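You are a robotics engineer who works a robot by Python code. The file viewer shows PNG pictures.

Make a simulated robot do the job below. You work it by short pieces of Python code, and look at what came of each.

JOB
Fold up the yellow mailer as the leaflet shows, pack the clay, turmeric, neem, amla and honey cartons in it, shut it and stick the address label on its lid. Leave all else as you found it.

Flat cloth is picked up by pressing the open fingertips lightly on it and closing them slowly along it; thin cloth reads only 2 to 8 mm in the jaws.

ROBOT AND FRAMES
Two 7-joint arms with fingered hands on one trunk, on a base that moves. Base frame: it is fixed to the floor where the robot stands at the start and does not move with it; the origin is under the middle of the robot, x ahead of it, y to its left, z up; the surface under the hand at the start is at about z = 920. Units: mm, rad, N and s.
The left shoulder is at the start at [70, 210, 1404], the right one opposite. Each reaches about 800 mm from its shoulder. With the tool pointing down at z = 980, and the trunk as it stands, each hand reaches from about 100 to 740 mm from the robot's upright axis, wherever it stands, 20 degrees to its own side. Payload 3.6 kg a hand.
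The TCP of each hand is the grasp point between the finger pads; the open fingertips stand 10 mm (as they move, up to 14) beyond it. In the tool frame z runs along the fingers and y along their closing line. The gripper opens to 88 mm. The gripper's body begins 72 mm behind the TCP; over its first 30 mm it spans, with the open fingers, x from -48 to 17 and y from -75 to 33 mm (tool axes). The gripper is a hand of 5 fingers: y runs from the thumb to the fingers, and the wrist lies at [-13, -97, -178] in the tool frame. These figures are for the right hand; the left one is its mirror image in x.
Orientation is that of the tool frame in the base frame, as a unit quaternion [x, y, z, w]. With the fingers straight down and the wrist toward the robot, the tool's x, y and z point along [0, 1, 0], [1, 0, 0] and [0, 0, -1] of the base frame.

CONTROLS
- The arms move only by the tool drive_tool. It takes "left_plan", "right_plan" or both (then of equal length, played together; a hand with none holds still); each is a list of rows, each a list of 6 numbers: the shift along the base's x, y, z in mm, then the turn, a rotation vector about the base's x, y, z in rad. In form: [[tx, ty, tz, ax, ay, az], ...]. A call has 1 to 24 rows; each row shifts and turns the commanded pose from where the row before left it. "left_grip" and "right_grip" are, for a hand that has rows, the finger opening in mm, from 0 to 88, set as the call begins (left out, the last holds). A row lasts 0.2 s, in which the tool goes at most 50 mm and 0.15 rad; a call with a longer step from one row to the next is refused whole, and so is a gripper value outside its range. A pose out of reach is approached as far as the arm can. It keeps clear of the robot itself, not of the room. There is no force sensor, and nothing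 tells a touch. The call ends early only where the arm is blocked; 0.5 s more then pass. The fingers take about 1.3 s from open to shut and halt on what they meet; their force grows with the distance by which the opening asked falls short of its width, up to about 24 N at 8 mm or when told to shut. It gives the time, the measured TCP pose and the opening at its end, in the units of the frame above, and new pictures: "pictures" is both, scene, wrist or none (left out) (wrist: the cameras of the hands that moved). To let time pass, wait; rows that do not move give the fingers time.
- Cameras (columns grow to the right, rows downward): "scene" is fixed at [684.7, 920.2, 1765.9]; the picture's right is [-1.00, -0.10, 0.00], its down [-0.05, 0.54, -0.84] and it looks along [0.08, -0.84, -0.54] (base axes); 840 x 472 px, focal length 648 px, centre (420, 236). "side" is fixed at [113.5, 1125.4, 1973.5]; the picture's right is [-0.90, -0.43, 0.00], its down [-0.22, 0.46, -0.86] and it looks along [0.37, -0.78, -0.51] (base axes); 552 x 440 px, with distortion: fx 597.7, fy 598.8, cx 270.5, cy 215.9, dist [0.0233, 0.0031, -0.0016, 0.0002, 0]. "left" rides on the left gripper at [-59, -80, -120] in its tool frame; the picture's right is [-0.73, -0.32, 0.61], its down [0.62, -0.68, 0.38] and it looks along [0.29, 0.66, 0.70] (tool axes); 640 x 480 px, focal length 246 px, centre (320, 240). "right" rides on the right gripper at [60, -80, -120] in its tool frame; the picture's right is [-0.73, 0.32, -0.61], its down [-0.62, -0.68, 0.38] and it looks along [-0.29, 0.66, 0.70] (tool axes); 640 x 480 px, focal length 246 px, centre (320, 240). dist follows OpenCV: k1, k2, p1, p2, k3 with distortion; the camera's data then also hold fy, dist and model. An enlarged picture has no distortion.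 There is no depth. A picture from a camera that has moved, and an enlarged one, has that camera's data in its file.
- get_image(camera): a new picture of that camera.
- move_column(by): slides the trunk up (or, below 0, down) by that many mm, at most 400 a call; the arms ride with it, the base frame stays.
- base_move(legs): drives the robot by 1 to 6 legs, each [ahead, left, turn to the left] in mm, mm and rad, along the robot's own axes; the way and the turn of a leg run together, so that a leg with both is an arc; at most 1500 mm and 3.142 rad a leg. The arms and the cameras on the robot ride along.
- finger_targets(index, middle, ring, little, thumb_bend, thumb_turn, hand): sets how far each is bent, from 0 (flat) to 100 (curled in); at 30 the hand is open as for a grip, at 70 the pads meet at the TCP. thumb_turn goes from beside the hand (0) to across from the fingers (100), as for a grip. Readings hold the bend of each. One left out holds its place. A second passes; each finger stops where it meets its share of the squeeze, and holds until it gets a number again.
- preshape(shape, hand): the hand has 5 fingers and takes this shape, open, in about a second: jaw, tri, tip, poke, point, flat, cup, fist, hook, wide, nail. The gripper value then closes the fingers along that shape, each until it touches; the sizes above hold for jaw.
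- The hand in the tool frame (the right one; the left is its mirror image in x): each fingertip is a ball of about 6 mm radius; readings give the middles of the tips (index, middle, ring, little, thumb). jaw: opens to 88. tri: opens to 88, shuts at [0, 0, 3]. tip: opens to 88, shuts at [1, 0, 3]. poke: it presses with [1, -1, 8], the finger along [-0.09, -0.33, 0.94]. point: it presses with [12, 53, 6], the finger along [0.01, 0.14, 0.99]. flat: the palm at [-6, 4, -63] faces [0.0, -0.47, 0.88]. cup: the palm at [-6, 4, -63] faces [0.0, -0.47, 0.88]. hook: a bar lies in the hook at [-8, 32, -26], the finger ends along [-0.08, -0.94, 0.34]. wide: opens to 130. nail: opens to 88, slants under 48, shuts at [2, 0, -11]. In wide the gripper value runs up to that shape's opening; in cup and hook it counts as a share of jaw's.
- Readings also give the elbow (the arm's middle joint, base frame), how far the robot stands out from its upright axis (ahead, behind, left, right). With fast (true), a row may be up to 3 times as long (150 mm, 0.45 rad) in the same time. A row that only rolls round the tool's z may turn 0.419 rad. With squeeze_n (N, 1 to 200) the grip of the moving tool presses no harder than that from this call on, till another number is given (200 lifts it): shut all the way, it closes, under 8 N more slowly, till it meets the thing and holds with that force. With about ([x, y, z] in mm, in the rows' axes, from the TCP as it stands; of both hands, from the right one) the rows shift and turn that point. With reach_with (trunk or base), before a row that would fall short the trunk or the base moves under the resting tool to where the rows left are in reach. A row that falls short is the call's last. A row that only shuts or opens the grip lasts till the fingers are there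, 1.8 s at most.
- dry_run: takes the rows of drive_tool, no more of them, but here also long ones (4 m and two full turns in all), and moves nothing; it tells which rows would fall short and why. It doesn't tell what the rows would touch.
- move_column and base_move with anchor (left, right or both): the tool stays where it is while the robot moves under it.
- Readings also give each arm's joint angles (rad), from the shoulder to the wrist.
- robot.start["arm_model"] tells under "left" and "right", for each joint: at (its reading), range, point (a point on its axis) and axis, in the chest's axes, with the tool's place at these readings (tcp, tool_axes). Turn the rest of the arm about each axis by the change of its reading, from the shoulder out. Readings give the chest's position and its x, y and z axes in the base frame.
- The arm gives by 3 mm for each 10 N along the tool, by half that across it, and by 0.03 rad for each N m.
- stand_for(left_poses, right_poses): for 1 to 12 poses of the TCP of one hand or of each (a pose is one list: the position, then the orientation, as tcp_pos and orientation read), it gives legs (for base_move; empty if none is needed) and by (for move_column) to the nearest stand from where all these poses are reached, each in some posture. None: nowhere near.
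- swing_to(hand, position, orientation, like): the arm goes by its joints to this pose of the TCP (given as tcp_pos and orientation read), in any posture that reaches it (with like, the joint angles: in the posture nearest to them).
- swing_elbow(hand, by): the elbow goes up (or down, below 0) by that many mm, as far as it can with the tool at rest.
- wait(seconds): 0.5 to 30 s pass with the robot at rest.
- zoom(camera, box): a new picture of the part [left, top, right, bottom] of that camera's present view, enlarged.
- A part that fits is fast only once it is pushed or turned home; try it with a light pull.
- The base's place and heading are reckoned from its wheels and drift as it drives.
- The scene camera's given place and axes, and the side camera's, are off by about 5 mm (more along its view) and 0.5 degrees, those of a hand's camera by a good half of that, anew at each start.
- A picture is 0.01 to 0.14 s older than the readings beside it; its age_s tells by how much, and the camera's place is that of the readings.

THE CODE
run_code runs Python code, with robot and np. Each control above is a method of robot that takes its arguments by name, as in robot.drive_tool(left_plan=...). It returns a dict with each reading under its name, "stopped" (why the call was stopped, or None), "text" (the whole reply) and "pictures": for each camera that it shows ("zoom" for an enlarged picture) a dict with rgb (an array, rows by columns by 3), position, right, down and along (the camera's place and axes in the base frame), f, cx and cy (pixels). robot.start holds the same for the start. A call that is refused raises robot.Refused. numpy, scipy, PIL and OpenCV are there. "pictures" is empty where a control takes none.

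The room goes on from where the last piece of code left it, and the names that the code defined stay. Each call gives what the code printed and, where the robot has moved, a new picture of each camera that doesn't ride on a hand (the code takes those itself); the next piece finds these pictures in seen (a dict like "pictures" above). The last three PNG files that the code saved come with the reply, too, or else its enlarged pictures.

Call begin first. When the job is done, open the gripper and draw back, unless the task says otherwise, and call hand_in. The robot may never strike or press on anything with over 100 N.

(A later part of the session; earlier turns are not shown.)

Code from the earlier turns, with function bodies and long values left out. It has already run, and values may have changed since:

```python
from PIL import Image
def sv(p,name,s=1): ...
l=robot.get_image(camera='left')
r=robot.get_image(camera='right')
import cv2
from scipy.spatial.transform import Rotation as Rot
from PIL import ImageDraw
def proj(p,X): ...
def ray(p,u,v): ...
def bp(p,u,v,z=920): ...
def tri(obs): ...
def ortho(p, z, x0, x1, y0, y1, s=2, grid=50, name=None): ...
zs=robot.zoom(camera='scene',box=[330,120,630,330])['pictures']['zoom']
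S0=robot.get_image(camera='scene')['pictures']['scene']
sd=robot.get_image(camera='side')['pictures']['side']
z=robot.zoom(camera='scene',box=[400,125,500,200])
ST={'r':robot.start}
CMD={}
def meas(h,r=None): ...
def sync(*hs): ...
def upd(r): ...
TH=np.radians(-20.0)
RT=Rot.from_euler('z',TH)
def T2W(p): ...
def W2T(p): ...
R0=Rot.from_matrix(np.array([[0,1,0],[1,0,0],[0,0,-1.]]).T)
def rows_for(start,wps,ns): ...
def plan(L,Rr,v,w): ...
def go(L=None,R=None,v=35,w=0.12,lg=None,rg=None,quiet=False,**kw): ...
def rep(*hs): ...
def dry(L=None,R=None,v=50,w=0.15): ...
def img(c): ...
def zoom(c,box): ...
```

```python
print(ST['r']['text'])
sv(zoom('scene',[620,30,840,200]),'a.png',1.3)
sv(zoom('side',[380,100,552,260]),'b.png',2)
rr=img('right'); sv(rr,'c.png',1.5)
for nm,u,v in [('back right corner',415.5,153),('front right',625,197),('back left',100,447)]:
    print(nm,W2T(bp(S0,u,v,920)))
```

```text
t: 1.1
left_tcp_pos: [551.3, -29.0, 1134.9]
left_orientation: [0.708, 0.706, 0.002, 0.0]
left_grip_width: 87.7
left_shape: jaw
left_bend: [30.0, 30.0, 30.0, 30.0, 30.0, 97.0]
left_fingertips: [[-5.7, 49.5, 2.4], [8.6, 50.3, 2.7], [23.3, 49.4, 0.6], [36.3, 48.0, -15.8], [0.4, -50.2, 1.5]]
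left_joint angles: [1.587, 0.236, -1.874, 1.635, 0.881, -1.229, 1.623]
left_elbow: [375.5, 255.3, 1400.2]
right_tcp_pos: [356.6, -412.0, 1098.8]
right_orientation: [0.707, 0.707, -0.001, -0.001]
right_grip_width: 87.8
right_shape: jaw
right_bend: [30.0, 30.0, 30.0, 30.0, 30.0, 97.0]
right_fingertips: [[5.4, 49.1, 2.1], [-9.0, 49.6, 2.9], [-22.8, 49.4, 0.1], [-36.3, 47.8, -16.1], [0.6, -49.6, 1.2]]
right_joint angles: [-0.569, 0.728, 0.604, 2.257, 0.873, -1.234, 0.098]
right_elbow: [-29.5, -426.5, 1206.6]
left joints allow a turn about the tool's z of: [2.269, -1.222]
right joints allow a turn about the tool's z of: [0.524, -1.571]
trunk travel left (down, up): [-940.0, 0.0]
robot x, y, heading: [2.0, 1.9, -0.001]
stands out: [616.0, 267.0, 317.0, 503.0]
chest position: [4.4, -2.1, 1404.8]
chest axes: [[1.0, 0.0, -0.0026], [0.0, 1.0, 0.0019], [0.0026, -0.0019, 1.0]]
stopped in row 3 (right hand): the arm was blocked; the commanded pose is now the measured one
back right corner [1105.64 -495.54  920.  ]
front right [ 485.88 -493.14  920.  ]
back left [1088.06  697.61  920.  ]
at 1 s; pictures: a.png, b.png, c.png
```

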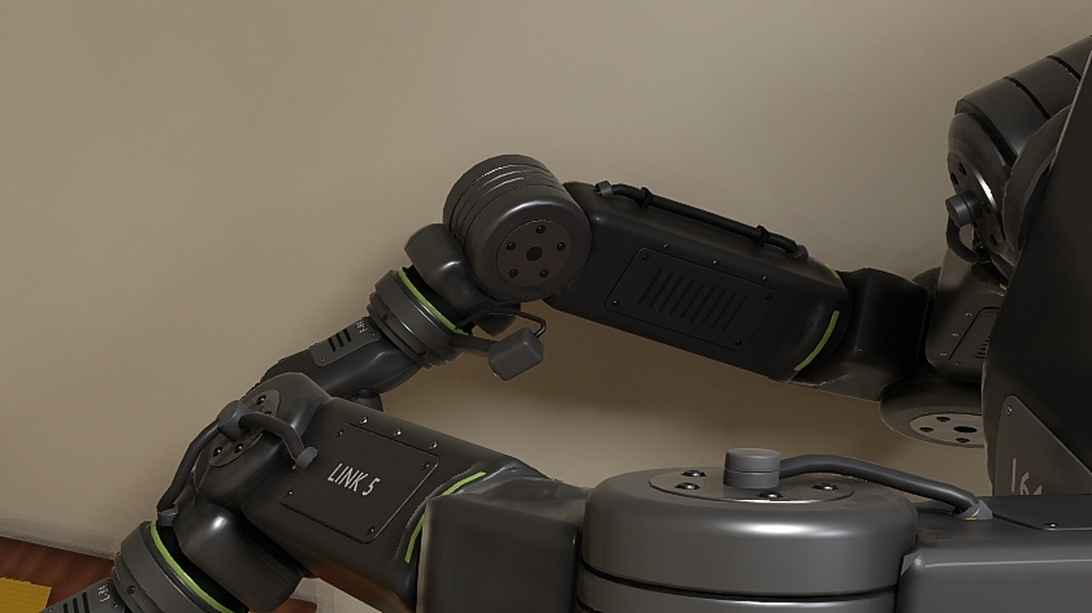

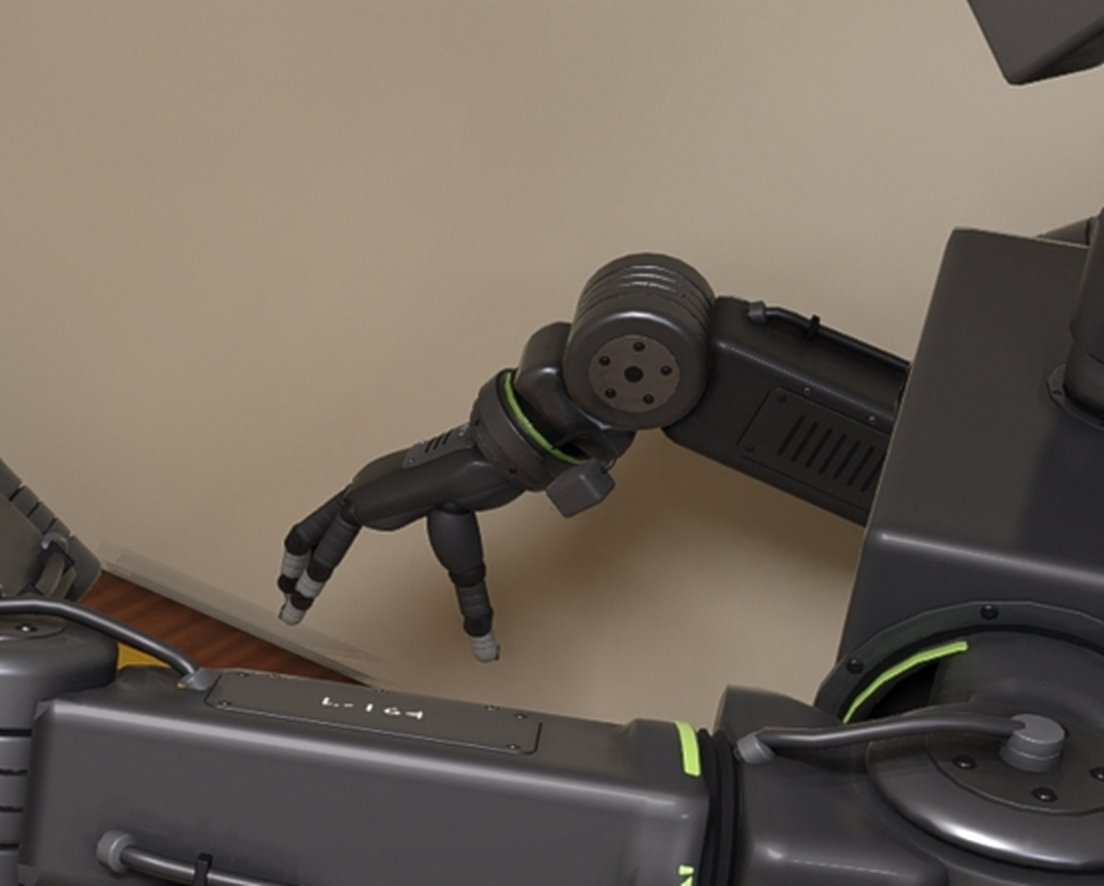

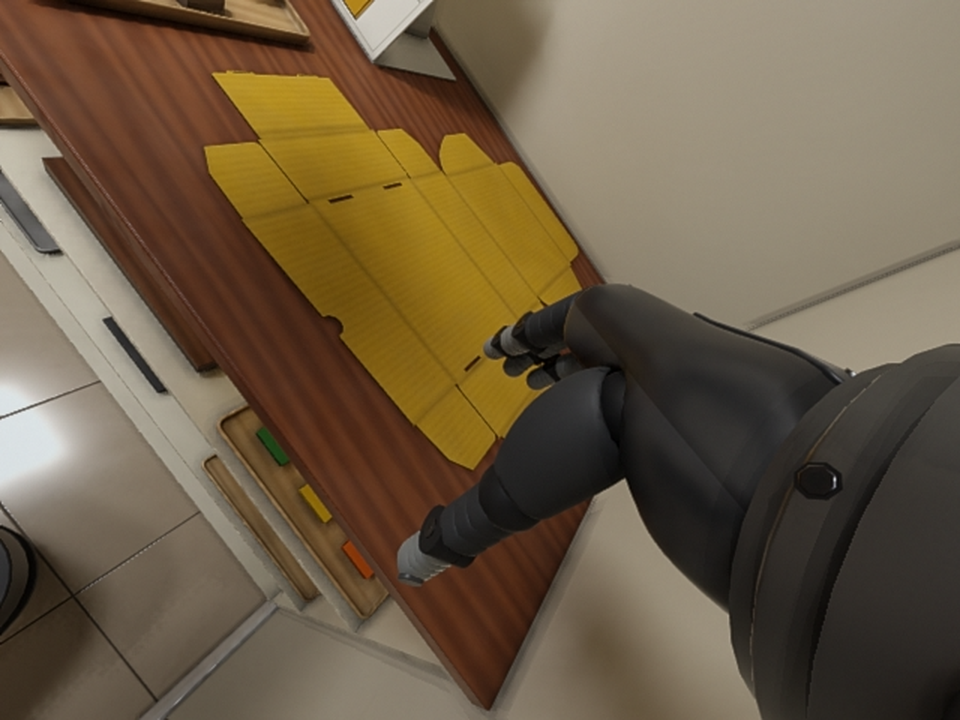

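```python
AM=robot.start['arm_model']
def fkc(h,q):
    m=AM[h]; R=np.eye(3); t=np.zeros(3); pts=[];axs=[]
    for i in range(7):
        ax=np.array(m['axis'][i]);ax=ax/np.linalg.norm(ax); p=np.array(m['point'][i])
        pts.append(R@p+t); axs.append(R@ax)
        Ri=Rot.from_rotvec(ax*(q[i]-m['at'][i])).as_matrix()
        t=t+R@(p-Ri@p); R=R@Ri
    return R@np.array(m['tcp'])+t, R@np.array(m['tool_axes']).T, np.array(pts), np.array(axs)
def chest(r=None):
    r=r or ST['r']; return np.array(r['chest position']),np.array(r['chest axes']).T
def fk(h,q,ch=None):
    c,C=ch or chest(); p,R,pts,axs=fkc(h,q)
    return c+C@p,C@R,c+pts@C.T,axs@C.T
for h in ('left','right'):
    p,R,pts,axs=fk(h,ST['r'][h+'_joint angles']); print(p,ST['r'][h+'_tcp_pos'],pts[3],ST['r'][h+'_elbow']); print(pts)
    p,R,pts,axs=fkc(h,np.zeros(7)); print('zero',p,'\n',R,'\n',pts,'\n',axs)
for zz in (0,100,200,300): print(bp(rr,20/1.5,550/1.5,zz), bp(rr,33/1.5,580/1.5,zz))
r=upd(robot.base_move(legs=[[17,47,0]])); sync(); print(r['text'])
```

```text
[ 550.87  -26.62 1137.5 ] [551.3, -29.0, 1134.9] [ 376.35  254.98 1401.09] [375.5, 255.3, 1400.2]
[[  71.5   142.4  1405.  ]
 [  71.5   210.3  1405.03]
 [ 160.94  231.87 1406.37]
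 [ 376.35  254.98 1401.09]
 [ 420.47  172.37 1373.4 ]
 [ 453.1   -13.94 1314.86]
 [ 486.41  -13.99 1271.14]]
zero [  39.05  198.63 -798.32] 
 [[ 0.   0.8 -0.6]
 [ 1.  -0.  -0. ]
 [-0.  -0.6 -0.8]] 
 [[  67.1   144.5     0.1 ]
 [  67.1   212.4    -0.  ]
 [  67.22  212.31  -92.02]
 [  96.85  212.04 -306.69]
 [  67.86  211.87 -399.95]
 [  68.31  211.55 -597.95]
 [  68.47  211.48 -652.91]] 
 [[ 0. -1.  0.]
 [ 1.  0.  0.]
 [-0.  0.  1.]
 [ 0. -1.  0.]
 [-0.  0.  1.]
 [ 0. -1.  0.]
 [-0.  0.  1.]]
[ 354.82 -409.59 1101.63] [356.6, -412.0, 1098.8] [ -25.87 -426.65 1208.21] [-29.5, -426.5, 1206.6]
[[  71.5  -142.3  1404.86]
 [  71.5  -210.3  1404.83]
 [  34.51 -271.51 1346.95]
 [ -25.87 -426.65 1208.21]
 [  70.05 -440.73 1219.78]
 [ 257.99 -422.23 1279.5 ]
 [ 291.05 -422.23 1235.5 ]]
zero [  39.15 -196.85 -797.84] 
 [[ 0.   0.8 -0.6]
 [ 1.  -0.  -0. ]
 [-0.  -0.6 -0.8]] 
 [[  67.1  -140.2     0.5 ]
 [  67.1  -208.2     0.6 ]
 [  67.33 -208.36  -91.41]
 [  96.84 -208.65 -306.1 ]
 [  67.93 -208.77 -399.35]
 [  68.4  -209.1  -597.41]
 [  68.45 -209.21 -652.45]] 
 [[ 0. -1.  0.]
 [-1. -0. -0.]
 [ 0. -0. -1.]
 [-0. -1.  0.]
 [ 0. -0. -1.]
 [-0. -1.  0.]
 [ 0. -0. -1.]]
[ 201.73 -133.11    0.  ] [ 169.83 -190.49    0.  ]
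[ 207.9  -151.17  100.  ] [ 178.61 -203.84  100.  ]
[ 214.07 -169.23  200.  ] [ 187.39 -217.2   200.  ]
[ 220.23 -187.29  300.  ] [ 196.18 -230.56  300.  ]
t: 2.8
left_tcp_pos: [566.4, 17.2, 1136.8]
left_orientation: [0.708, 0.706, 0.002, 0.002]
left_grip_width: 87.7
left_shape: jaw
left_bend: [30.0, 30.0, 30.0, 30.0, 30.0, 97.0]
left_fingertips: [[-5.7, 49.5, 2.4], [8.6, 50.3, 2.7], [23.3, 49.4, 0.6], [36.3, 48.0, -15.8], [0.4, -50.2, 1.5]]
left_joint angles: [1.588, 0.237, -1.873, 1.641, 0.88, -1.23, 1.625]
left_elbow: [390.4, 302.6, 1402.1]
right_tcp_pos: [371.0, -364.8, 1100.7]
right_orientation: [0.707, 0.707, -0.001, 0.0]
right_grip_width: 87.8
right_shape: jaw
right_bend: [30.0, 30.0, 30.0, 30.0, 30.0, 97.0]
right_fingertips: [[5.4, 49.1, 2.1], [-9.0, 49.6, 2.9], [-22.8, 49.4, 0.1], [-36.3, 47.8, -16.1], [0.6, -49.6, 1.2]]
right_joint angles: [-0.571, 0.726, 0.604, 2.258, 0.869, -1.236, 0.099]
right_elbow: [-10.0, -375.2, 1210.5]
trunk travel left (down, up): [-940.0, 0.0]
robot x, y, heading: [16.6, 46.3, 0.002]
stands out: [614.0, 267.0, 317.0, 503.0]
chest position: [18.6, 44.8, 1405.6]
chest axes: [[1.0, -0.0007, -0.0016], [0.0007, 1.0, 0.0021], [0.0016, -0.0021, 1.0]]
at 3 s; pictures: scene, side
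```

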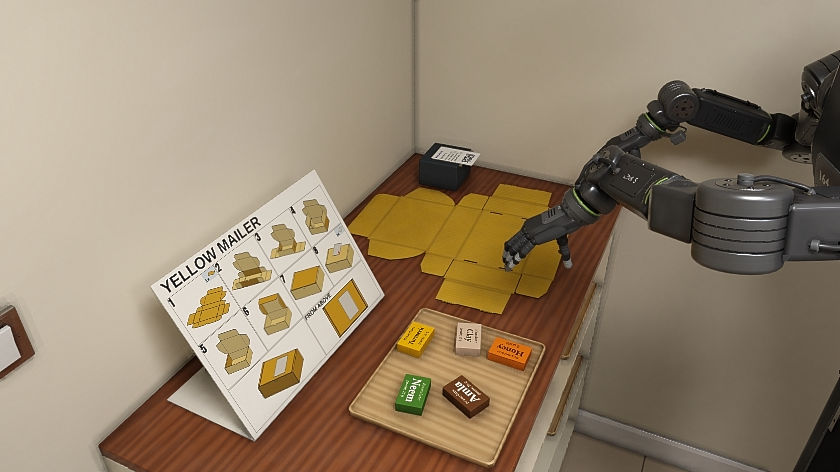

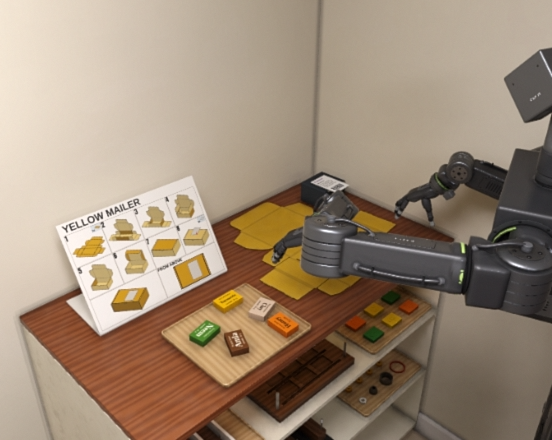

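```python
WR=np.array([-13,-130,-222.])
def wrist(h,p,R): 
    w=WR.copy(); 
    if h=='left': w[0]*=-1
    return np.asarray(p)+R.apply(w)
def ik(h,p,R,q0,ch=None,it=60):
    q=np.array(q0,float); lo,hi=np.array(AM[h]['range']).T; Rm=R.as_matrix()
    for _ in range(it):
        P,Q,pts,axs=fk(h,q,ch)
        e=np.r_[np.asarray(p)-P,300*Rot.from_matrix(Rm@Q.T).as_rotvec()]
        if np.linalg.norm(e)<0.3:break
        J=np.vstack([np.cross(axs,P-pts).T,300*axs.T]); n=np.linalg.norm(e)
        if n>60: e=e*60/n
        free=np.ones(7,bool)
        for k in range(3):
            Jf=J*free; dq=Jf.T@np.linalg.solve(Jf@Jf.T+100*np.eye(6),e)
            bad=((q+dq>hi-.02)&(dq>0))|((q+dq<lo+.02)&(dq<0))
            if not bad.any():break
            free&=~bad
        q=np.clip(q+dq,lo+.02,hi-.02)
    P,Q,pts,axs=fk(h,q,ch)
    return q,np.linalg.norm(np.r_[np.asarray(p)-P,300*Rot.from_matrix(Rm@Q.T).as_rotvec()]),pts
def elb_worst(p,R):
    c,C=chest(); s=c+C@np.array([67,-208,0.]); w=wrist('right',p,R); d=np.linalg.norm(w-s); n=(w-s)/d
    l1,l2=308,293; x=(d*d+l1*l1-l2*l2)/(2*d); rad=np.sqrt(max(l1*l1-x*x,0))
    cb=W2T(s+n*x)[1]; nb=W2T(n)[1]
    return cb-rad*np.sqrt(1-nb*nb)
go(L=([450,220,1130],R0))
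for k in range(1,6):
    p=np.array([371,-365,1100])+(np.array([530,-110,1100])-np.array([371,-365,1100]))*k/5
    print('worst',elb_worst(p,R0)); go(R=(p,R0))
    if W2T(ST['r']['right_elbow'])[1]<-385: break
```

```text
L t5 T [ 348.8  362.7 1131.6] err [1.2 2.  1.6] rot [-0.3 -0.  -0.1] g 87.7 elbT [  91.  563. 1417.] q [ 1.71  0.98 -2.11  2.36  0.62 -1.19  1.66]
worst -427.1415999582366
R t6 T [ 485.2 -156.1 1101.6] err [-0.7  1.2  1.6] rot [-0.3  0.2 -0.2] g 87.7 elbT [ 163. -374. 1227.] q [-0.47  0.89  0.34  2.3   0.73 -1.21  0.39]
worst -408.3451592820975
R t7 T [ 499.3  -97.9 1096.7] err [ 1.   0.6 -3.3] rot [-0.3  0.1 -0.2] g 87.7 elbT [ 228. -367. 1243.] q [-0.17  1.03 -0.06  2.29  0.62 -1.23  0.67]
worst -374.20286383088705
R t8 T [ 511.2  -38.3 1099. ] err [ 0.4  1.4 -1. ] rot [-0.2  0.1 -0.2] g 87.7 elbT [ 282. -333. 1233.] q [ 0.21  0.98 -0.44  2.23  0.54 -1.33  0.8 ]
worst -325.9883958693449
R t9 T [ 520.8   19.2 1098.3] err [-2.5  0.1 -1.7] rot [-0.2  0.2 -0.2] g 87.7 elbT [ 326. -293. 1230.] q [ 0.49  0.87 -0.74  2.15  0.48 -1.4   0.92]
worst -270.75529171450205
R t10 T [ 534.    78.4 1098.3] err [-1.7  0.5 -1.7] rot [-0.2  0.1 -0.2] g 87.7 elbT [ 368. -245. 1240.] q [ 0.74  0.75 -0.99  2.02  0.48 -1.42  1.02]
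at 10 s; pictures: scene, side
```

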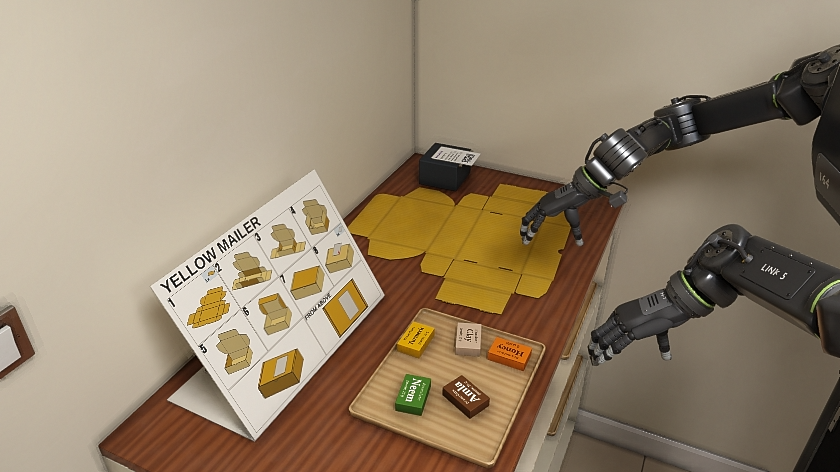

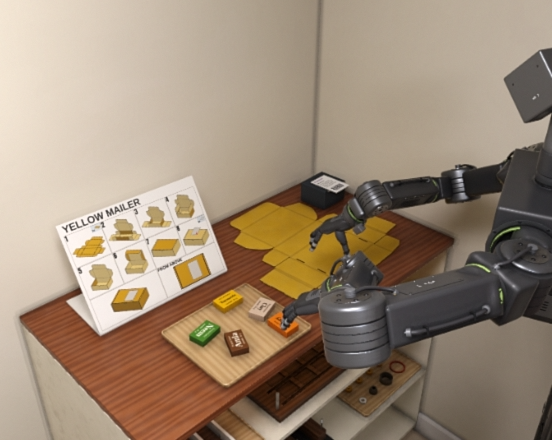

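```python
r=upd(robot.base_move(legs=[[150,-12,0],[0,0,-0.524]])); sync(); print(r['text']); rep()
L1=img('left');R1=img('right'); sv(L1,'a.png',1.5); sv(R1,'b.png',1.5)
```

```text
t: 13.5
left_tcp_pos: [632.3, -28.7, 1132.5]
left_orientation: [0.867, 0.499, -0.003, 0.0]
left_grip_width: 87.7
left_shape: jaw
left_bend: [30.0, 30.0, 30.0, 30.0, 30.0, 97.0]
left_fingertips: [[-5.7, 49.5, 2.4], [8.6, 50.3, 2.7], [23.3, 49.4, 0.6], [36.3, 48.0, -15.8], [0.4, -50.2, 1.5]]
left_joint angles: [1.716, 0.981, -2.112, 2.363, 0.63, -1.19, 1.662]
left_elbow: [620.2, 294.9, 1418.6]
right_tcp_pos: [535.9, -354.1, 1099.1]
right_orientation: [0.866, 0.5, -0.002, -0.001]
right_grip_width: 87.7
right_shape: jaw
right_bend: [30.0, 30.0, 30.0, 30.0, 30.0, 97.0]
right_fingertips: [[5.4, 49.1, 2.1], [-9.0, 49.6, 2.9], [-22.8, 49.4, 0.1], [-36.3, 47.8, -16.1], [0.6, -49.6, 1.2]]
right_joint angles: [0.745, 0.752, -0.991, 2.014, 0.478, -1.419, 1.025]
right_elbow: [178.0, -434.7, 1239.5]
trunk travel left (down, up): [-940.0, 0.0]
robot x, y, heading: [172.4, 31.0, -0.52]
stands out: [577.0, 267.0, 523.0, 475.0]
chest position: [170.9, 34.6, 1404.3]
chest axes: [[0.8662, -0.4997, -0.0026], [0.4997, 0.8662, -0.0005], [0.0025, -0.0008, 1.0]]
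L t14 T [ 604.   189.3 1132.5] err [0. 0. 0.] rot [0. 0. 0.] g 87.7 elbT [ 482.  489. 1419.] q [ 1.72  0.98 -2.11  2.36  0.63 -1.19  1.66]
R t14 T [ 624.7 -149.5 1099.1] err [0. 0. 0.] rot [0. 0. 0.] g 87.7 elbT [ 316. -348. 1239.] q [ 0.74  0.75 -0.99  2.01  0.48 -1.42  1.02]
at 13 s; pictures: scene, side, a.png, b.png
```

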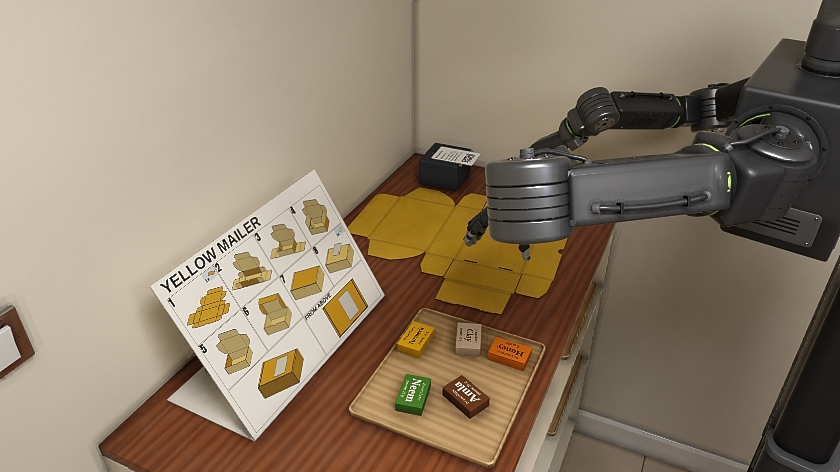

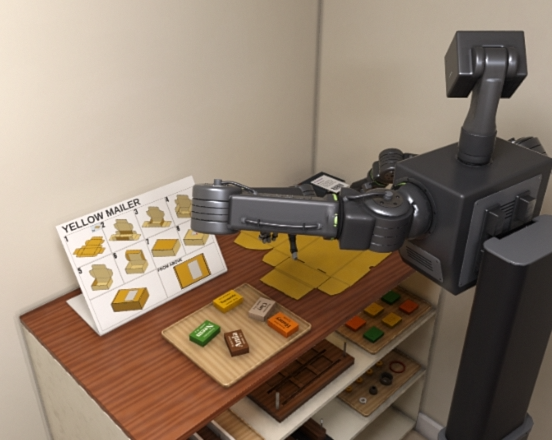

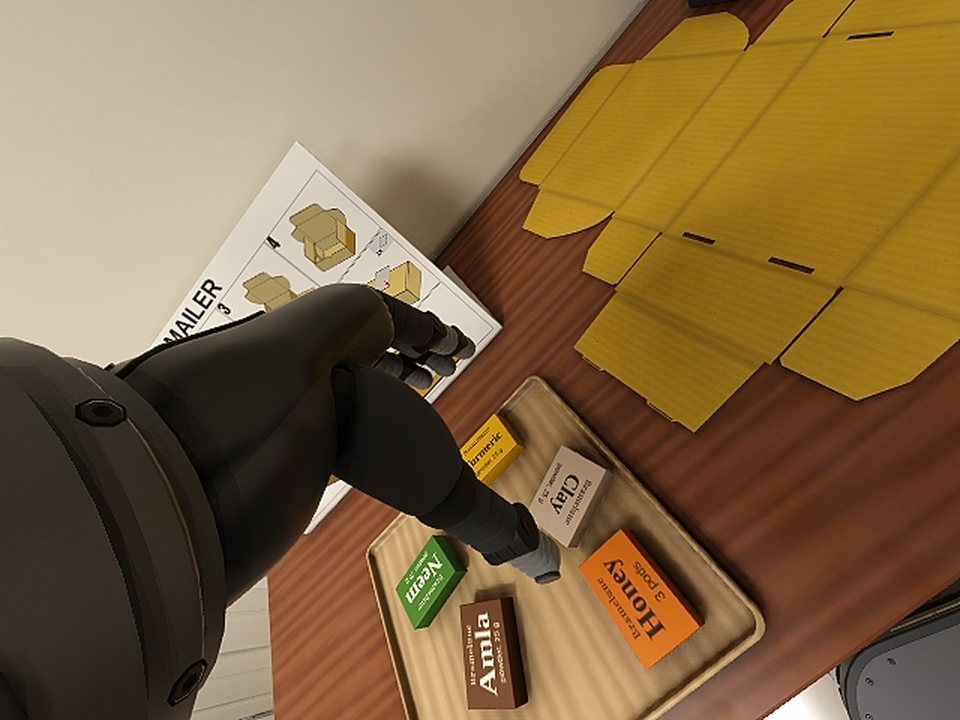

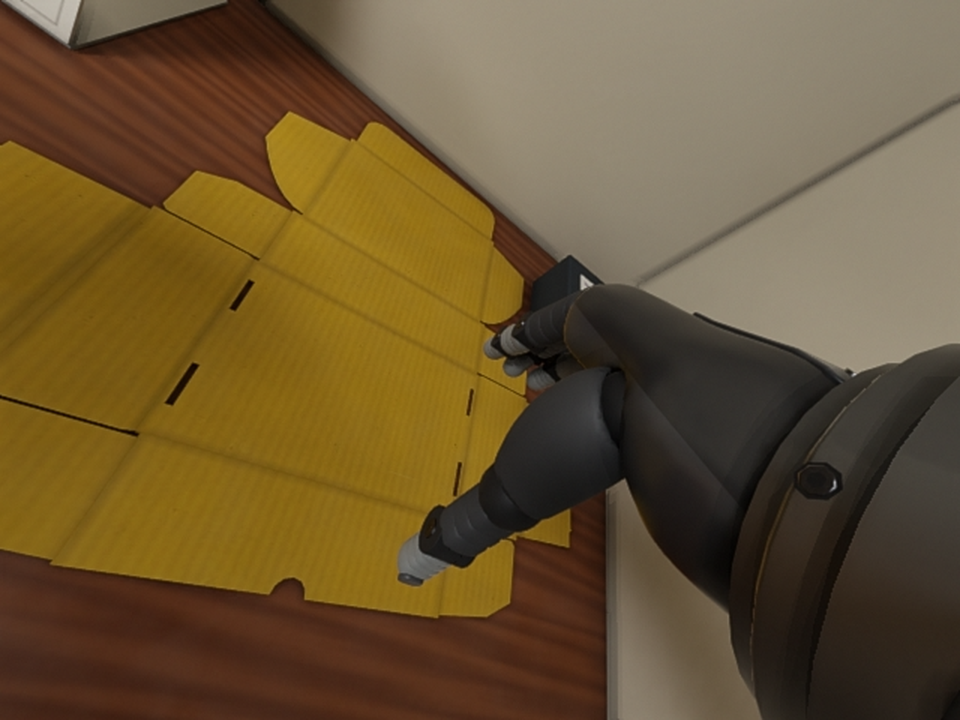

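```python
def O(yaw=0,pitch=0,roll=0):
    return RT*Rot.from_euler('z',yaw,degrees=True)*Rot.from_euler('y',-pitch,degrees=True)*Rot.from_euler('x',roll,degrees=True)*R0
def P(a,b,z,yaw=0,pitch=0,roll=0): return (T2W([a,b,z]),O(yaw,pitch,roll))
def tips(h,r=None):
    r=r or ST['r']; p,Q=meas(h,r); return W2T(p+Q.apply(np.array(r[h+'_fingertips'])))
def tipsl(h): return np.array(ST['r'][h+'_fingertips'])
def shape(h,s): 
    r=upd(robot.preshape(shape=s,hand=h)); return r
def grip(h,g,**kw):
    r=upd(robot.drive_tool(**{h+'_plan':[[0]*6],h+'_grip':g},**kw)); return r
def fing(h,**kw): return upd(robot.finger_targets(hand=h,**kw))
def zat(c,XT,half=60,name=None,s=1):
    p=img(c); u,v=proj(p,T2W(XT)); H,W=p['rgb'].shape[:2]; hw=half; hh=half*H/W
    u=np.clip(u,hw,W-hw); v=np.clip(v,hh,H-hh)
    z=zoom(c,[u-hw,v-hh,u+hw,v+hh])
    if name: sv(z,name,s)
    return z
go(R=P(640,-120,1000,0,0),L=P(640,150,1020,-20,10))
shape('right','nail')
for g in (88,60,48,30,10,0):
    grip('right',g); print(g,ST['r']['right_grip_width'],ST['r']['right_bend'],tipsl('right').tolist())
grip('right',40)
sv(img('left'),'a.png',1.5)
zat('left',[640,-120,1020],80,'b.png',1.6)
zat('right',[640,-120,1000],130,'c.png',1.6)
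```

```text
L t15 T [ 639.4  147.  1019. ] err [-0.6 -3.  -1. ] rot [0.2 0.2 0.1] g 87.8 elbT [ 506.  444. 1346.] q [ 1.37  0.79 -2.15  2.04  0.08 -1.    1.82]
R t15 T [ 639.4 -121.7  999.4] err [-0.6 -1.7 -0.6] rot [ 0.1 -0.1  0. ] g 87.7 elbT [ 321. -323. 1216.] q [ 0.69  0.66 -1.15  1.75  0.38 -1.08  0.94]
88 86.1 [31.0, 93.0, 95.0, 96.0, 30.0, 97.0] [[0.4, 47.6, 2.3], [-8.0, -3.2, -40.3], [-21.1, -5.7, -45.8], [-30.7, -6.1, -52.5], [0.6, -49.6, 1.2]]
60 61.7 [56.0, 95.0, 97.0, 98.0, 41.0, 100.0] [[0.1, 25.0, -2.8], [-6.8, -2.9, -43.1], [-20.8, -5.7, -49.1], [-30.3, -7.0, -54.5], [0.2, -25.6, -3.0]]
48 48.3 [55.0, 93.0, 95.0, 96.0, 38.0, 100.0] [[0.5, 29.7, -10.6], [-7.2, -2.6, -40.0], [-21.5, -5.8, -47.1], [-30.2, -7.2, -51.7], [1.1, -29.5, -10.5]]
30 30.5 [67.0, 93.0, 95.0, 96.0, 47.0, 100.0] [[0.9, 21.1, -10.8], [-7.6, -3.2, -39.5], [-20.9, -5.7, -45.8], [-29.6, -6.7, -52.0], [0.6, -21.3, -12.6]]
10 7.6 [74.0, 93.0, 96.0, 97.0, 50.0, 100.0] [[2.9, 9.5, -10.4], [-7.2, -3.2, -40.9], [-21.6, -5.7, -47.7], [-31.1, -6.8, -51.4], [2.0, -10.0, -12.8]]
0 0.0 [76.0, 94.0, 96.0, 97.0, 55.0, 100.0] [[3.7, 3.8, -10.7], [-6.6, -2.8, -41.5], [-20.9, -5.4, -48.9], [-30.0, -6.4, -52.5], [1.7, -5.7, -12.1]]
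at 25 s; pictures: scene, side, a.png, b.png, c.png
```

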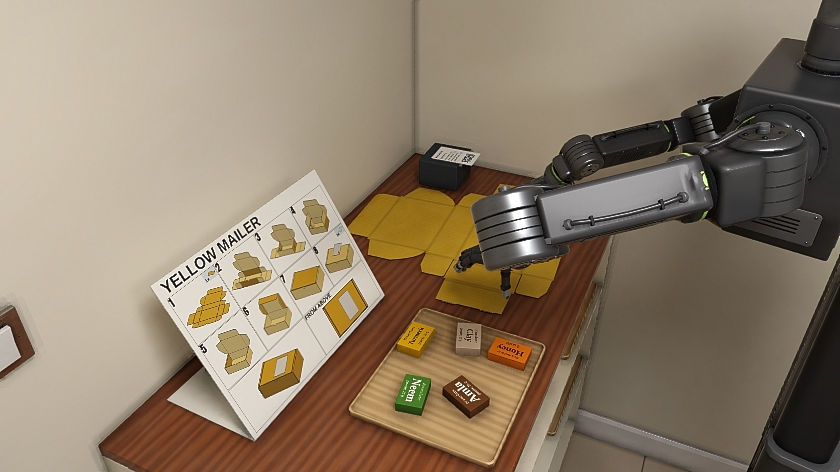

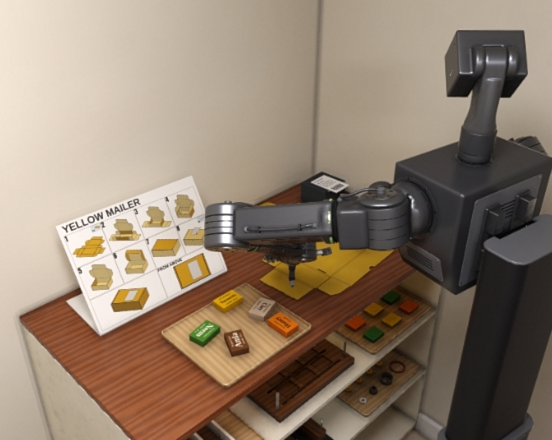

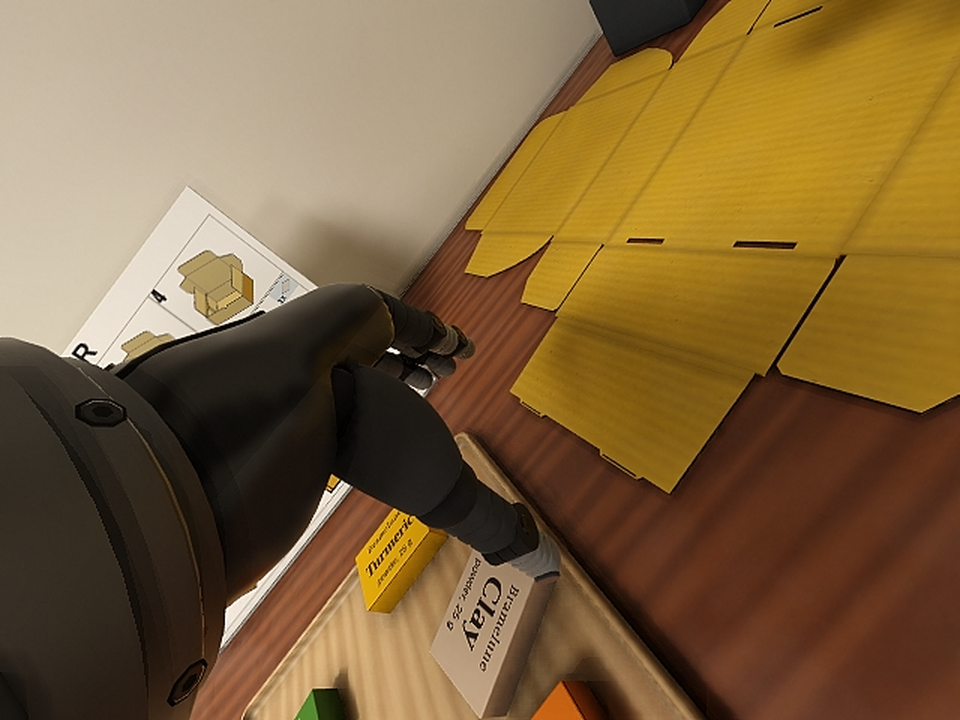

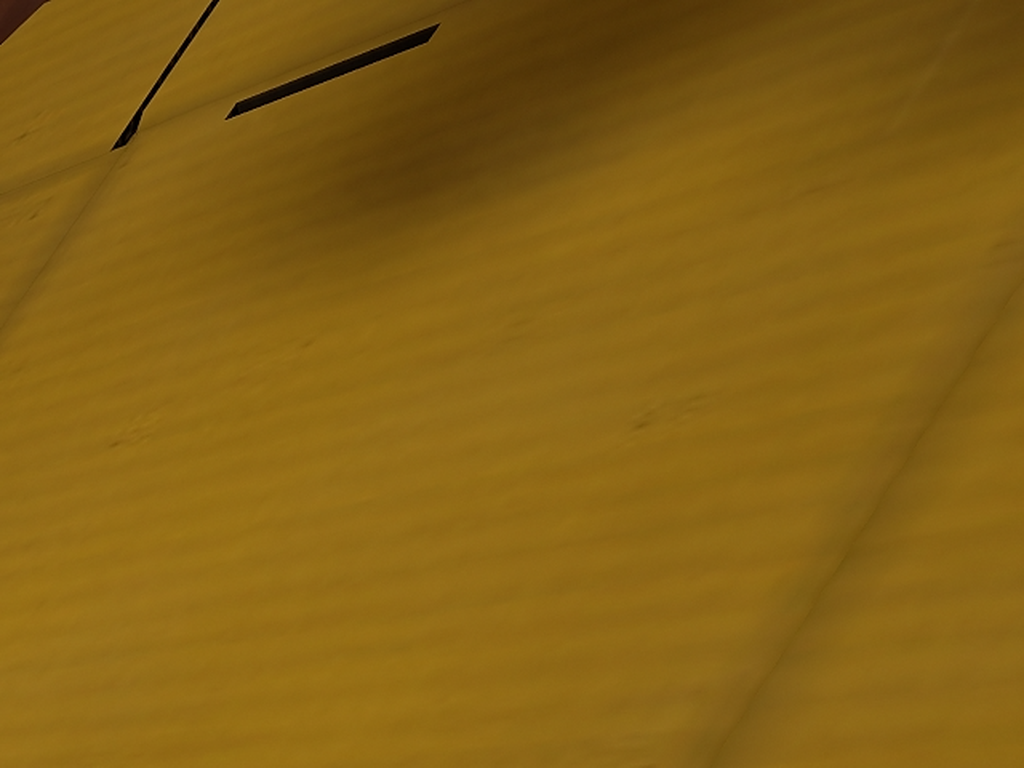

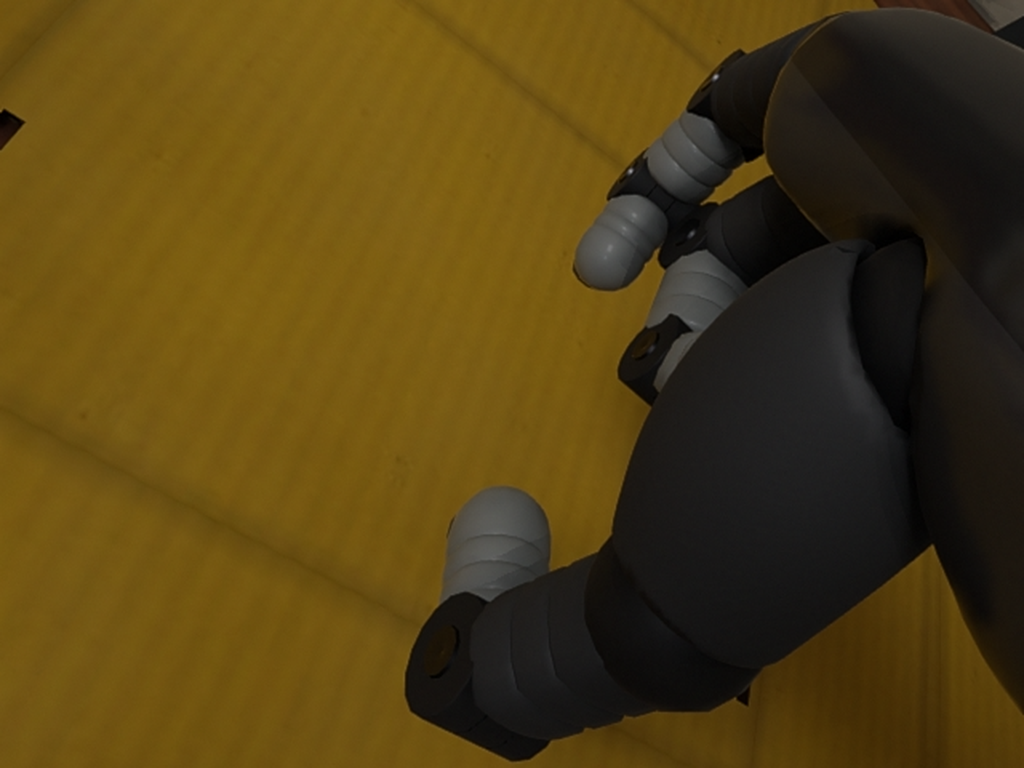

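```python
CAM={'left':([-59,-80,-120],[-0.7254,-0.3238,0.6074],[0.6242,-0.6815,0.382],[0.2902,0.6563,0.6965]),
     'right':([60,-80,-120],[-0.7256,0.324,-0.6071],[-0.6245,-0.6805,0.3832],[-0.289,0.6572,0.6962])}
def vcam(h,pose):
    p,R=pose; c=CAM[h]
    return dict(position=p+R.apply(c[0]),right=R.apply(c[1]),down=R.apply(c[2]),along=R.apply(c[3]),f=246.5,cx=320,cy=240)
def chk(h,pose,q0=None):
    q,e,pts=ik(h,pose[0],pose[1],q0 if q0 is not None else ST['r'][h+'_joint angles'])
    return 'e%.1f q%s elb%s wr%s'%(e,q.round(2),W2T(pts[3]).round(0),W2T(pts[5]).round(0))
for yaw in (-20,-40):
  for pit in (20,35,50):
    ps=P(720,110,1010,yaw,pit); c=vcam('left',ps)
    print(yaw,pit,W2T(c['position']).round(0),proj(c,T2W([640,-120,1010])).round(0),chk('left',ps))
```

```text
-20 20 [ 591.   94. 1095.] [ 840. -122.] e0.0 q[ 1.29  0.63 -2.07  1.72 -0.09 -0.89  1.92] elb[ 525.  403. 1317.] wr[ 582.  174. 1144.]
-20 35 [ 574.  101. 1062.] [ 840. -119.] e0.0 q[ 1.14  0.64 -2.04  1.69 -0.51 -1.04  2.13] elb[ 509.  408. 1284.] wr[ 554.  184. 1100.]
-20 50 [ 565.  104. 1026.] [ 842. -117.] e0.1 q[ 1.01  0.6  -2.04  1.57 -0.86 -1.21  2.31] elb[ 496.  398. 1252.] wr[ 538.  190. 1050.]
-40 20 [ 593.  140. 1095.] [566.  -2.] e0.1 q[ 1.29  0.72 -2.05  1.65 -0.27 -0.46  1.85] elb[ 515.  427. 1323.] wr[ 612.  217. 1144.]
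-40 35 [ 579.  151. 1062.] [579.  30.] e0.1 q[ 1.08  0.77 -1.91  1.61 -0.92 -0.57  2.27] elb[ 489.  442. 1283.] wr[ 589.  236. 1100.]
-40 50 [ 572.  157. 1026.] [598.  56.] e0.0 q[ 0.98  0.72 -1.94  1.48 -1.34 -0.83  2.62] elb[ 482.  431. 1258.] wr[ 576.  247. 1050.]
at 25 s; pictures: none, as the robot has not moved
```

```python
go(L=P(700,50,1010,-55,40))
ims=[]
def side(n=None):
    z=zat('left',[625,-120,1035],80); ims.append(z); return z
side(); print(tips('right'))
grip('right',88); side()
shape('right','poke'); side(); print(ST['r']['right_bend'],tipsl('right').tolist())
shape('right','point'); side(); print(ST['r']['right_bend'],tipsl('right').tolist())
shape('right','flat'); side(); print(ST['r']['right_bend'],tipsl('right').tolist())
shape('right','hook'); side(); print(ST['r']['right_bend'],tipsl('right').tolist())
shape('right','jaw'); side(); 
grip('right',0); side(); print(ST['r']['right_bend'],tipsl('right').tolist())
def upright(p,up=(0,0,1)):
    a=np.degrees(np.arctan2(np.dot(p['right'],up),-np.dot(p['down'],up)))
    return Image.fromarray(p['rgb'].astype(np.uint8)).rotate(a,Image.BICUBIC)
def sheet(ims,name,cols=2,rot=False):
    I=[upright(p) if rot else Image.fromarray(p['rgb'].astype(np.uint8)) if isinstance(p,dict) else p for p in ims]
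    w=max(i.width for i in I);h=max(i.height for i in I); rows=-(-len(I)//cols)
    S=Image.new('RGB',(w*cols,h*rows))
    for k,i in enumerate(I): S.paste(i,((k%cols)*w,(k//cols)*h))
    S.save(name)
sheet(ims[:4],'a.png',rot=True); sheet(ims[4:],'b.png',rot=True)
```

```text
L t28 T [ 698.6   46.5 1010.7] err [-1.4 -3.5  0.7] rot [0.1 0.4 0.3] g 87.8 elbT [ 489.  419. 1257.] q [ 0.98  0.68 -1.78  1.5  -1.46 -0.41  2.64]
[[ 664.86 -121.01 1010.19]
 [ 635.79 -129.82 1039.08]
 [ 633.5  -142.43 1044.15]
 [ 631.81 -152.25 1050.02]
 [ 612.96 -120.26 1010.12]]
[70.0, 91.0, 93.0, 92.0, 100.0, 88.0] [[2.0, 2.5, 2.2], [-8.4, -3.4, -37.2], [-21.6, -6.4, -43.4], [-31.9, -6.6, -47.2], [11.8, 1.8, -31.4]]
[28.0, 96.0, 97.0, 95.0, 97.0, 60.0] [[11.7, 51.3, 2.3], [-7.7, -6.7, -42.5], [-20.9, -8.3, -48.0], [-31.9, -8.2, -49.9], [14.9, 27.4, -21.9]]
[2.0, 3.0, 9.0, 18.0, 34.0, 20.0] [[10.5, 77.0, -16.3], [-8.0, 84.9, -12.1], [-27.2, 74.2, -11.7], [-47.1, 55.3, -22.0], [35.4, 46.7, -39.2]]
[56.0, 48.0, 54.0, 60.0, 77.0, 16.0] [[7.4, 30.1, -11.4], [-9.2, 34.1, -7.1], [-22.9, 29.3, -12.3], [-40.4, 22.7, -22.5], [40.9, 40.7, -36.1]]
[57.0, 71.0, 71.0, 71.0, 70.0, 100.0] [[5.3, 20.1, 2.7], [-9.1, 1.6, 2.8], [-23.2, 3.1, -0.2], [-36.0, 4.0, -9.4], [1.6, -0.2, 2.1]]
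at 45 s; pictures: scene, side, a.png, b.png
```

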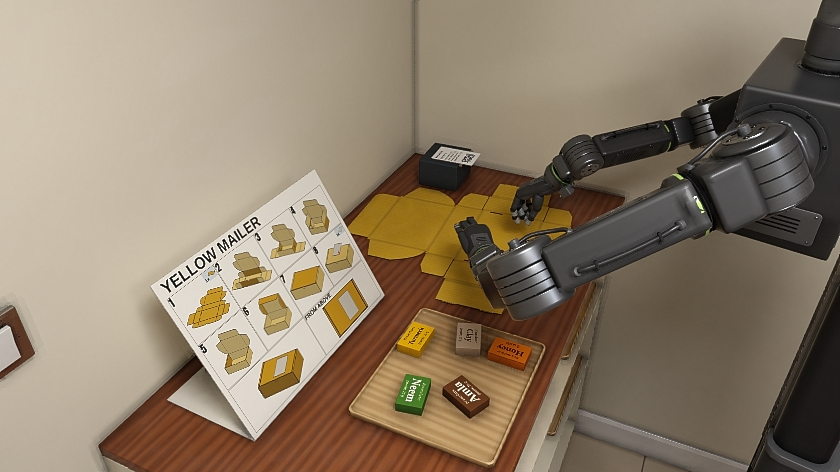

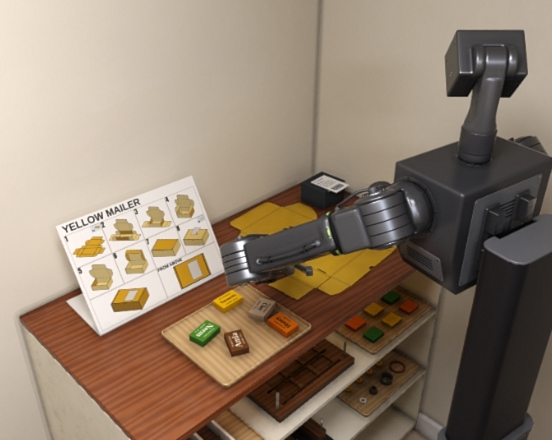

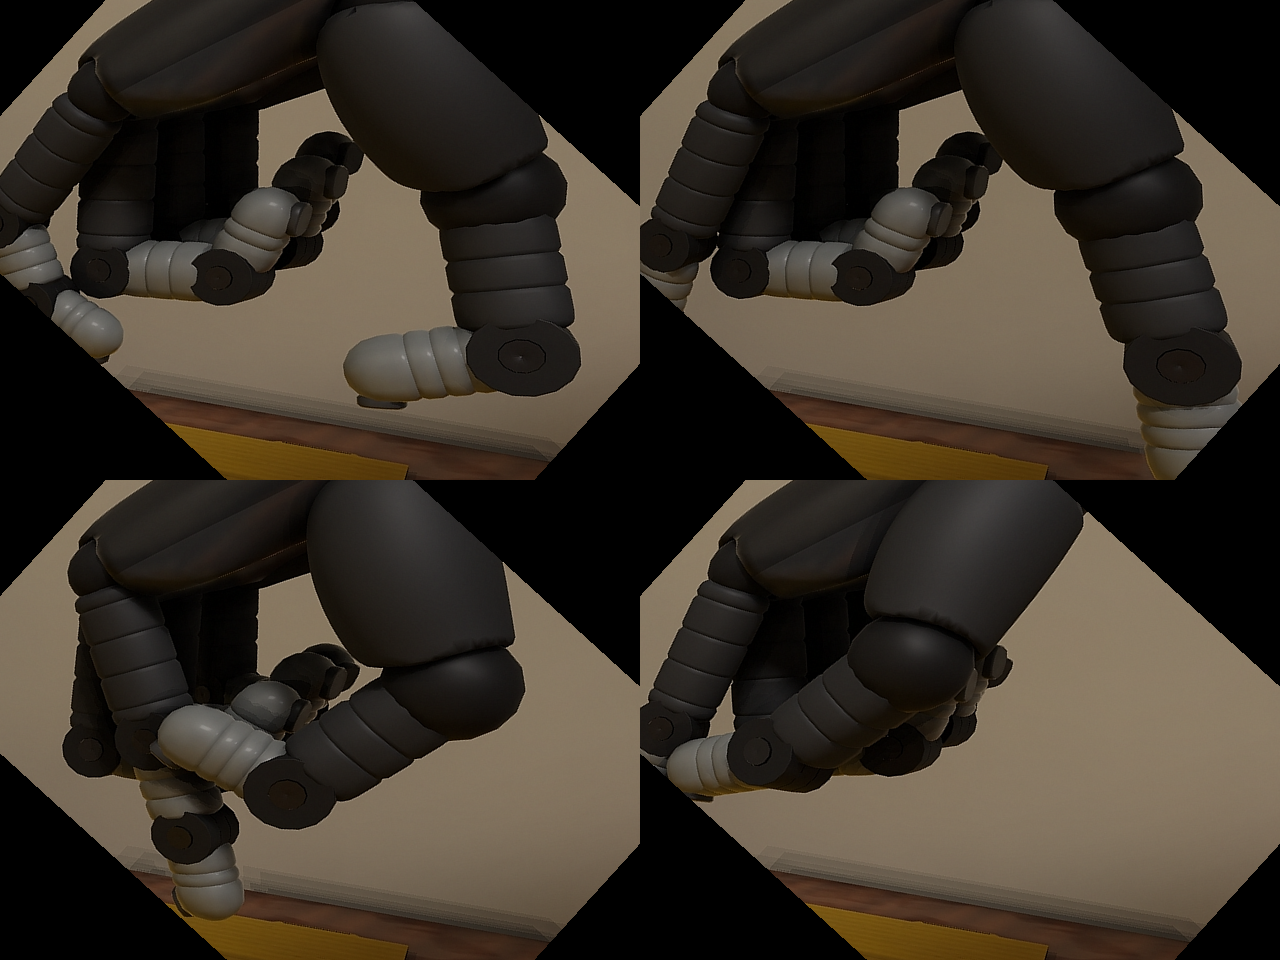

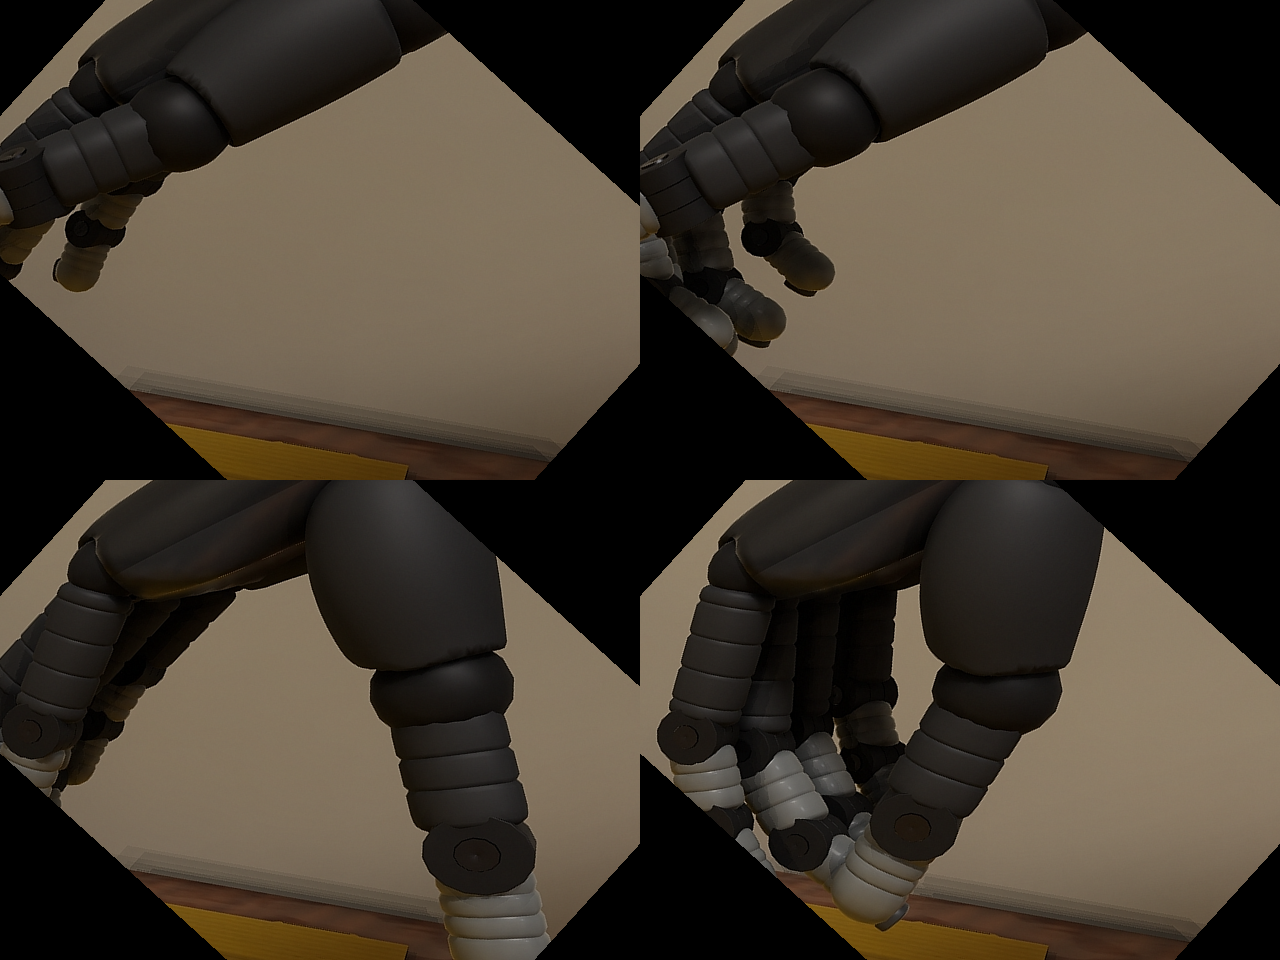

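```python
def orthoT(p,z,a0,a1,b0,b1,s=2,grid=50,name=None,F=None):
    F=F or T2W
    H=int((a1-a0)*s);W=int((b1-b0)*s)
    X=a1-(np.arange(H)+.5)/s; Y=b1-(np.arange(W)+.5)/s
    Pp=np.stack([X[:,None]+0*Y[None],Y[None]+0*X[:,None],np.full((H,W),z)],-1)
    uv=proj(p,F(Pp.reshape(-1,3))).reshape(H,W,2).astype(np.float32)-0.5
    im=cv2.remap(np.asarray(p['rgb']).astype(np.uint8),uv[...,0],uv[...,1],cv2.INTER_CUBIC)
    im=Image.fromarray(im); d=ImageDraw.Draw(im,'RGBA')
    if grid:
        for x in range(int(np.ceil(a0/grid)*grid),int(a1)+1,grid):
            r=(a1-x)*s; d.line([0,r,W,r],fill=(0,255,255,60)); d.text((2,r),str(x),fill=(255,255,255,255))
        for y in range(int(np.ceil(b0/grid)*grid),int(b1)+1,grid):
            c=(b1-y)*s; d.line([c,0,c,H],fill=(0,255,255,60)); d.text((c+2,2),str(y),fill=(255,255,255,255))
    if name: im.save(name)
    return im
grip('right',88)
for ps in (P(700,-280,1080,10,-10),P(660,-250,1080,20,0)):
    c=vcam('right',ps); print(W2T(c['position']),proj(c,T2W([[706,-135,922],[556,-135,922],[1000,-135,922],[706,130,922],[706,-400,922]])).round(0).tolist(),chk('right',ps),elb_worst(*ps))
for ps in (P(700,50,1100,-20,-10),P(760,0,1100,-30,-10)):
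    c=vcam('left',ps); print(W2T(c['position']),proj(c,T2W([[706,-135,922],[556,-135,922],[1000,-135,922],[706,130,922],[706,-400,922]])).round(0).tolist(),chk('left',ps))
```

```text
[ 632.51 -230.97 1212.07] [[147.0, 200.0], [-57.0, 314.0], [309.0, 110.0], [-101.0, -48.0], [313.0, 365.0]] e0.0 q[ 1.03  0.78 -1.12  1.31  1.14 -1.05  0.12] elb[ 352. -358. 1296.] wr[ 639. -304. 1272.] -389.9591857449966
[ 564.3  -220.98 1200.  ] [[202.0, 219.0], [21.0, 293.0], [331.0, 167.0], [63.0, 26.0], [330.0, 397.0]] e0.0 q[ 0.94  0.97 -1.17  1.63  1.15 -0.81  0.11] elb[ 300. -391. 1301.] wr[ 573. -295. 1258.] -416.73025518116407
[ 625.37   14.38 1232.07] [[491.0, 167.0], [694.0, 225.0], [323.0, 118.0], [363.0, 351.0], [644.0, -53.0]] e0.1 q[ 1.95  0.16 -2.52  1.62  1.35 -0.54  1.46] elb[ 547.  269. 1497.] wr[ 644.   84. 1292.]
[ 680.32  -22.12 1232.07] [[503.0, 211.0], [751.0, 265.0], [310.0, 169.0], [401.0, 438.0], [602.0, -10.0]] e0.0 q[ 1.83  0.   -2.54  1.17  1.96 -0.48  0.7 ] elb[ 549.  219. 1461.] wr[ 710.   43. 1292.]
at 50 s; pictures: scene, side
```

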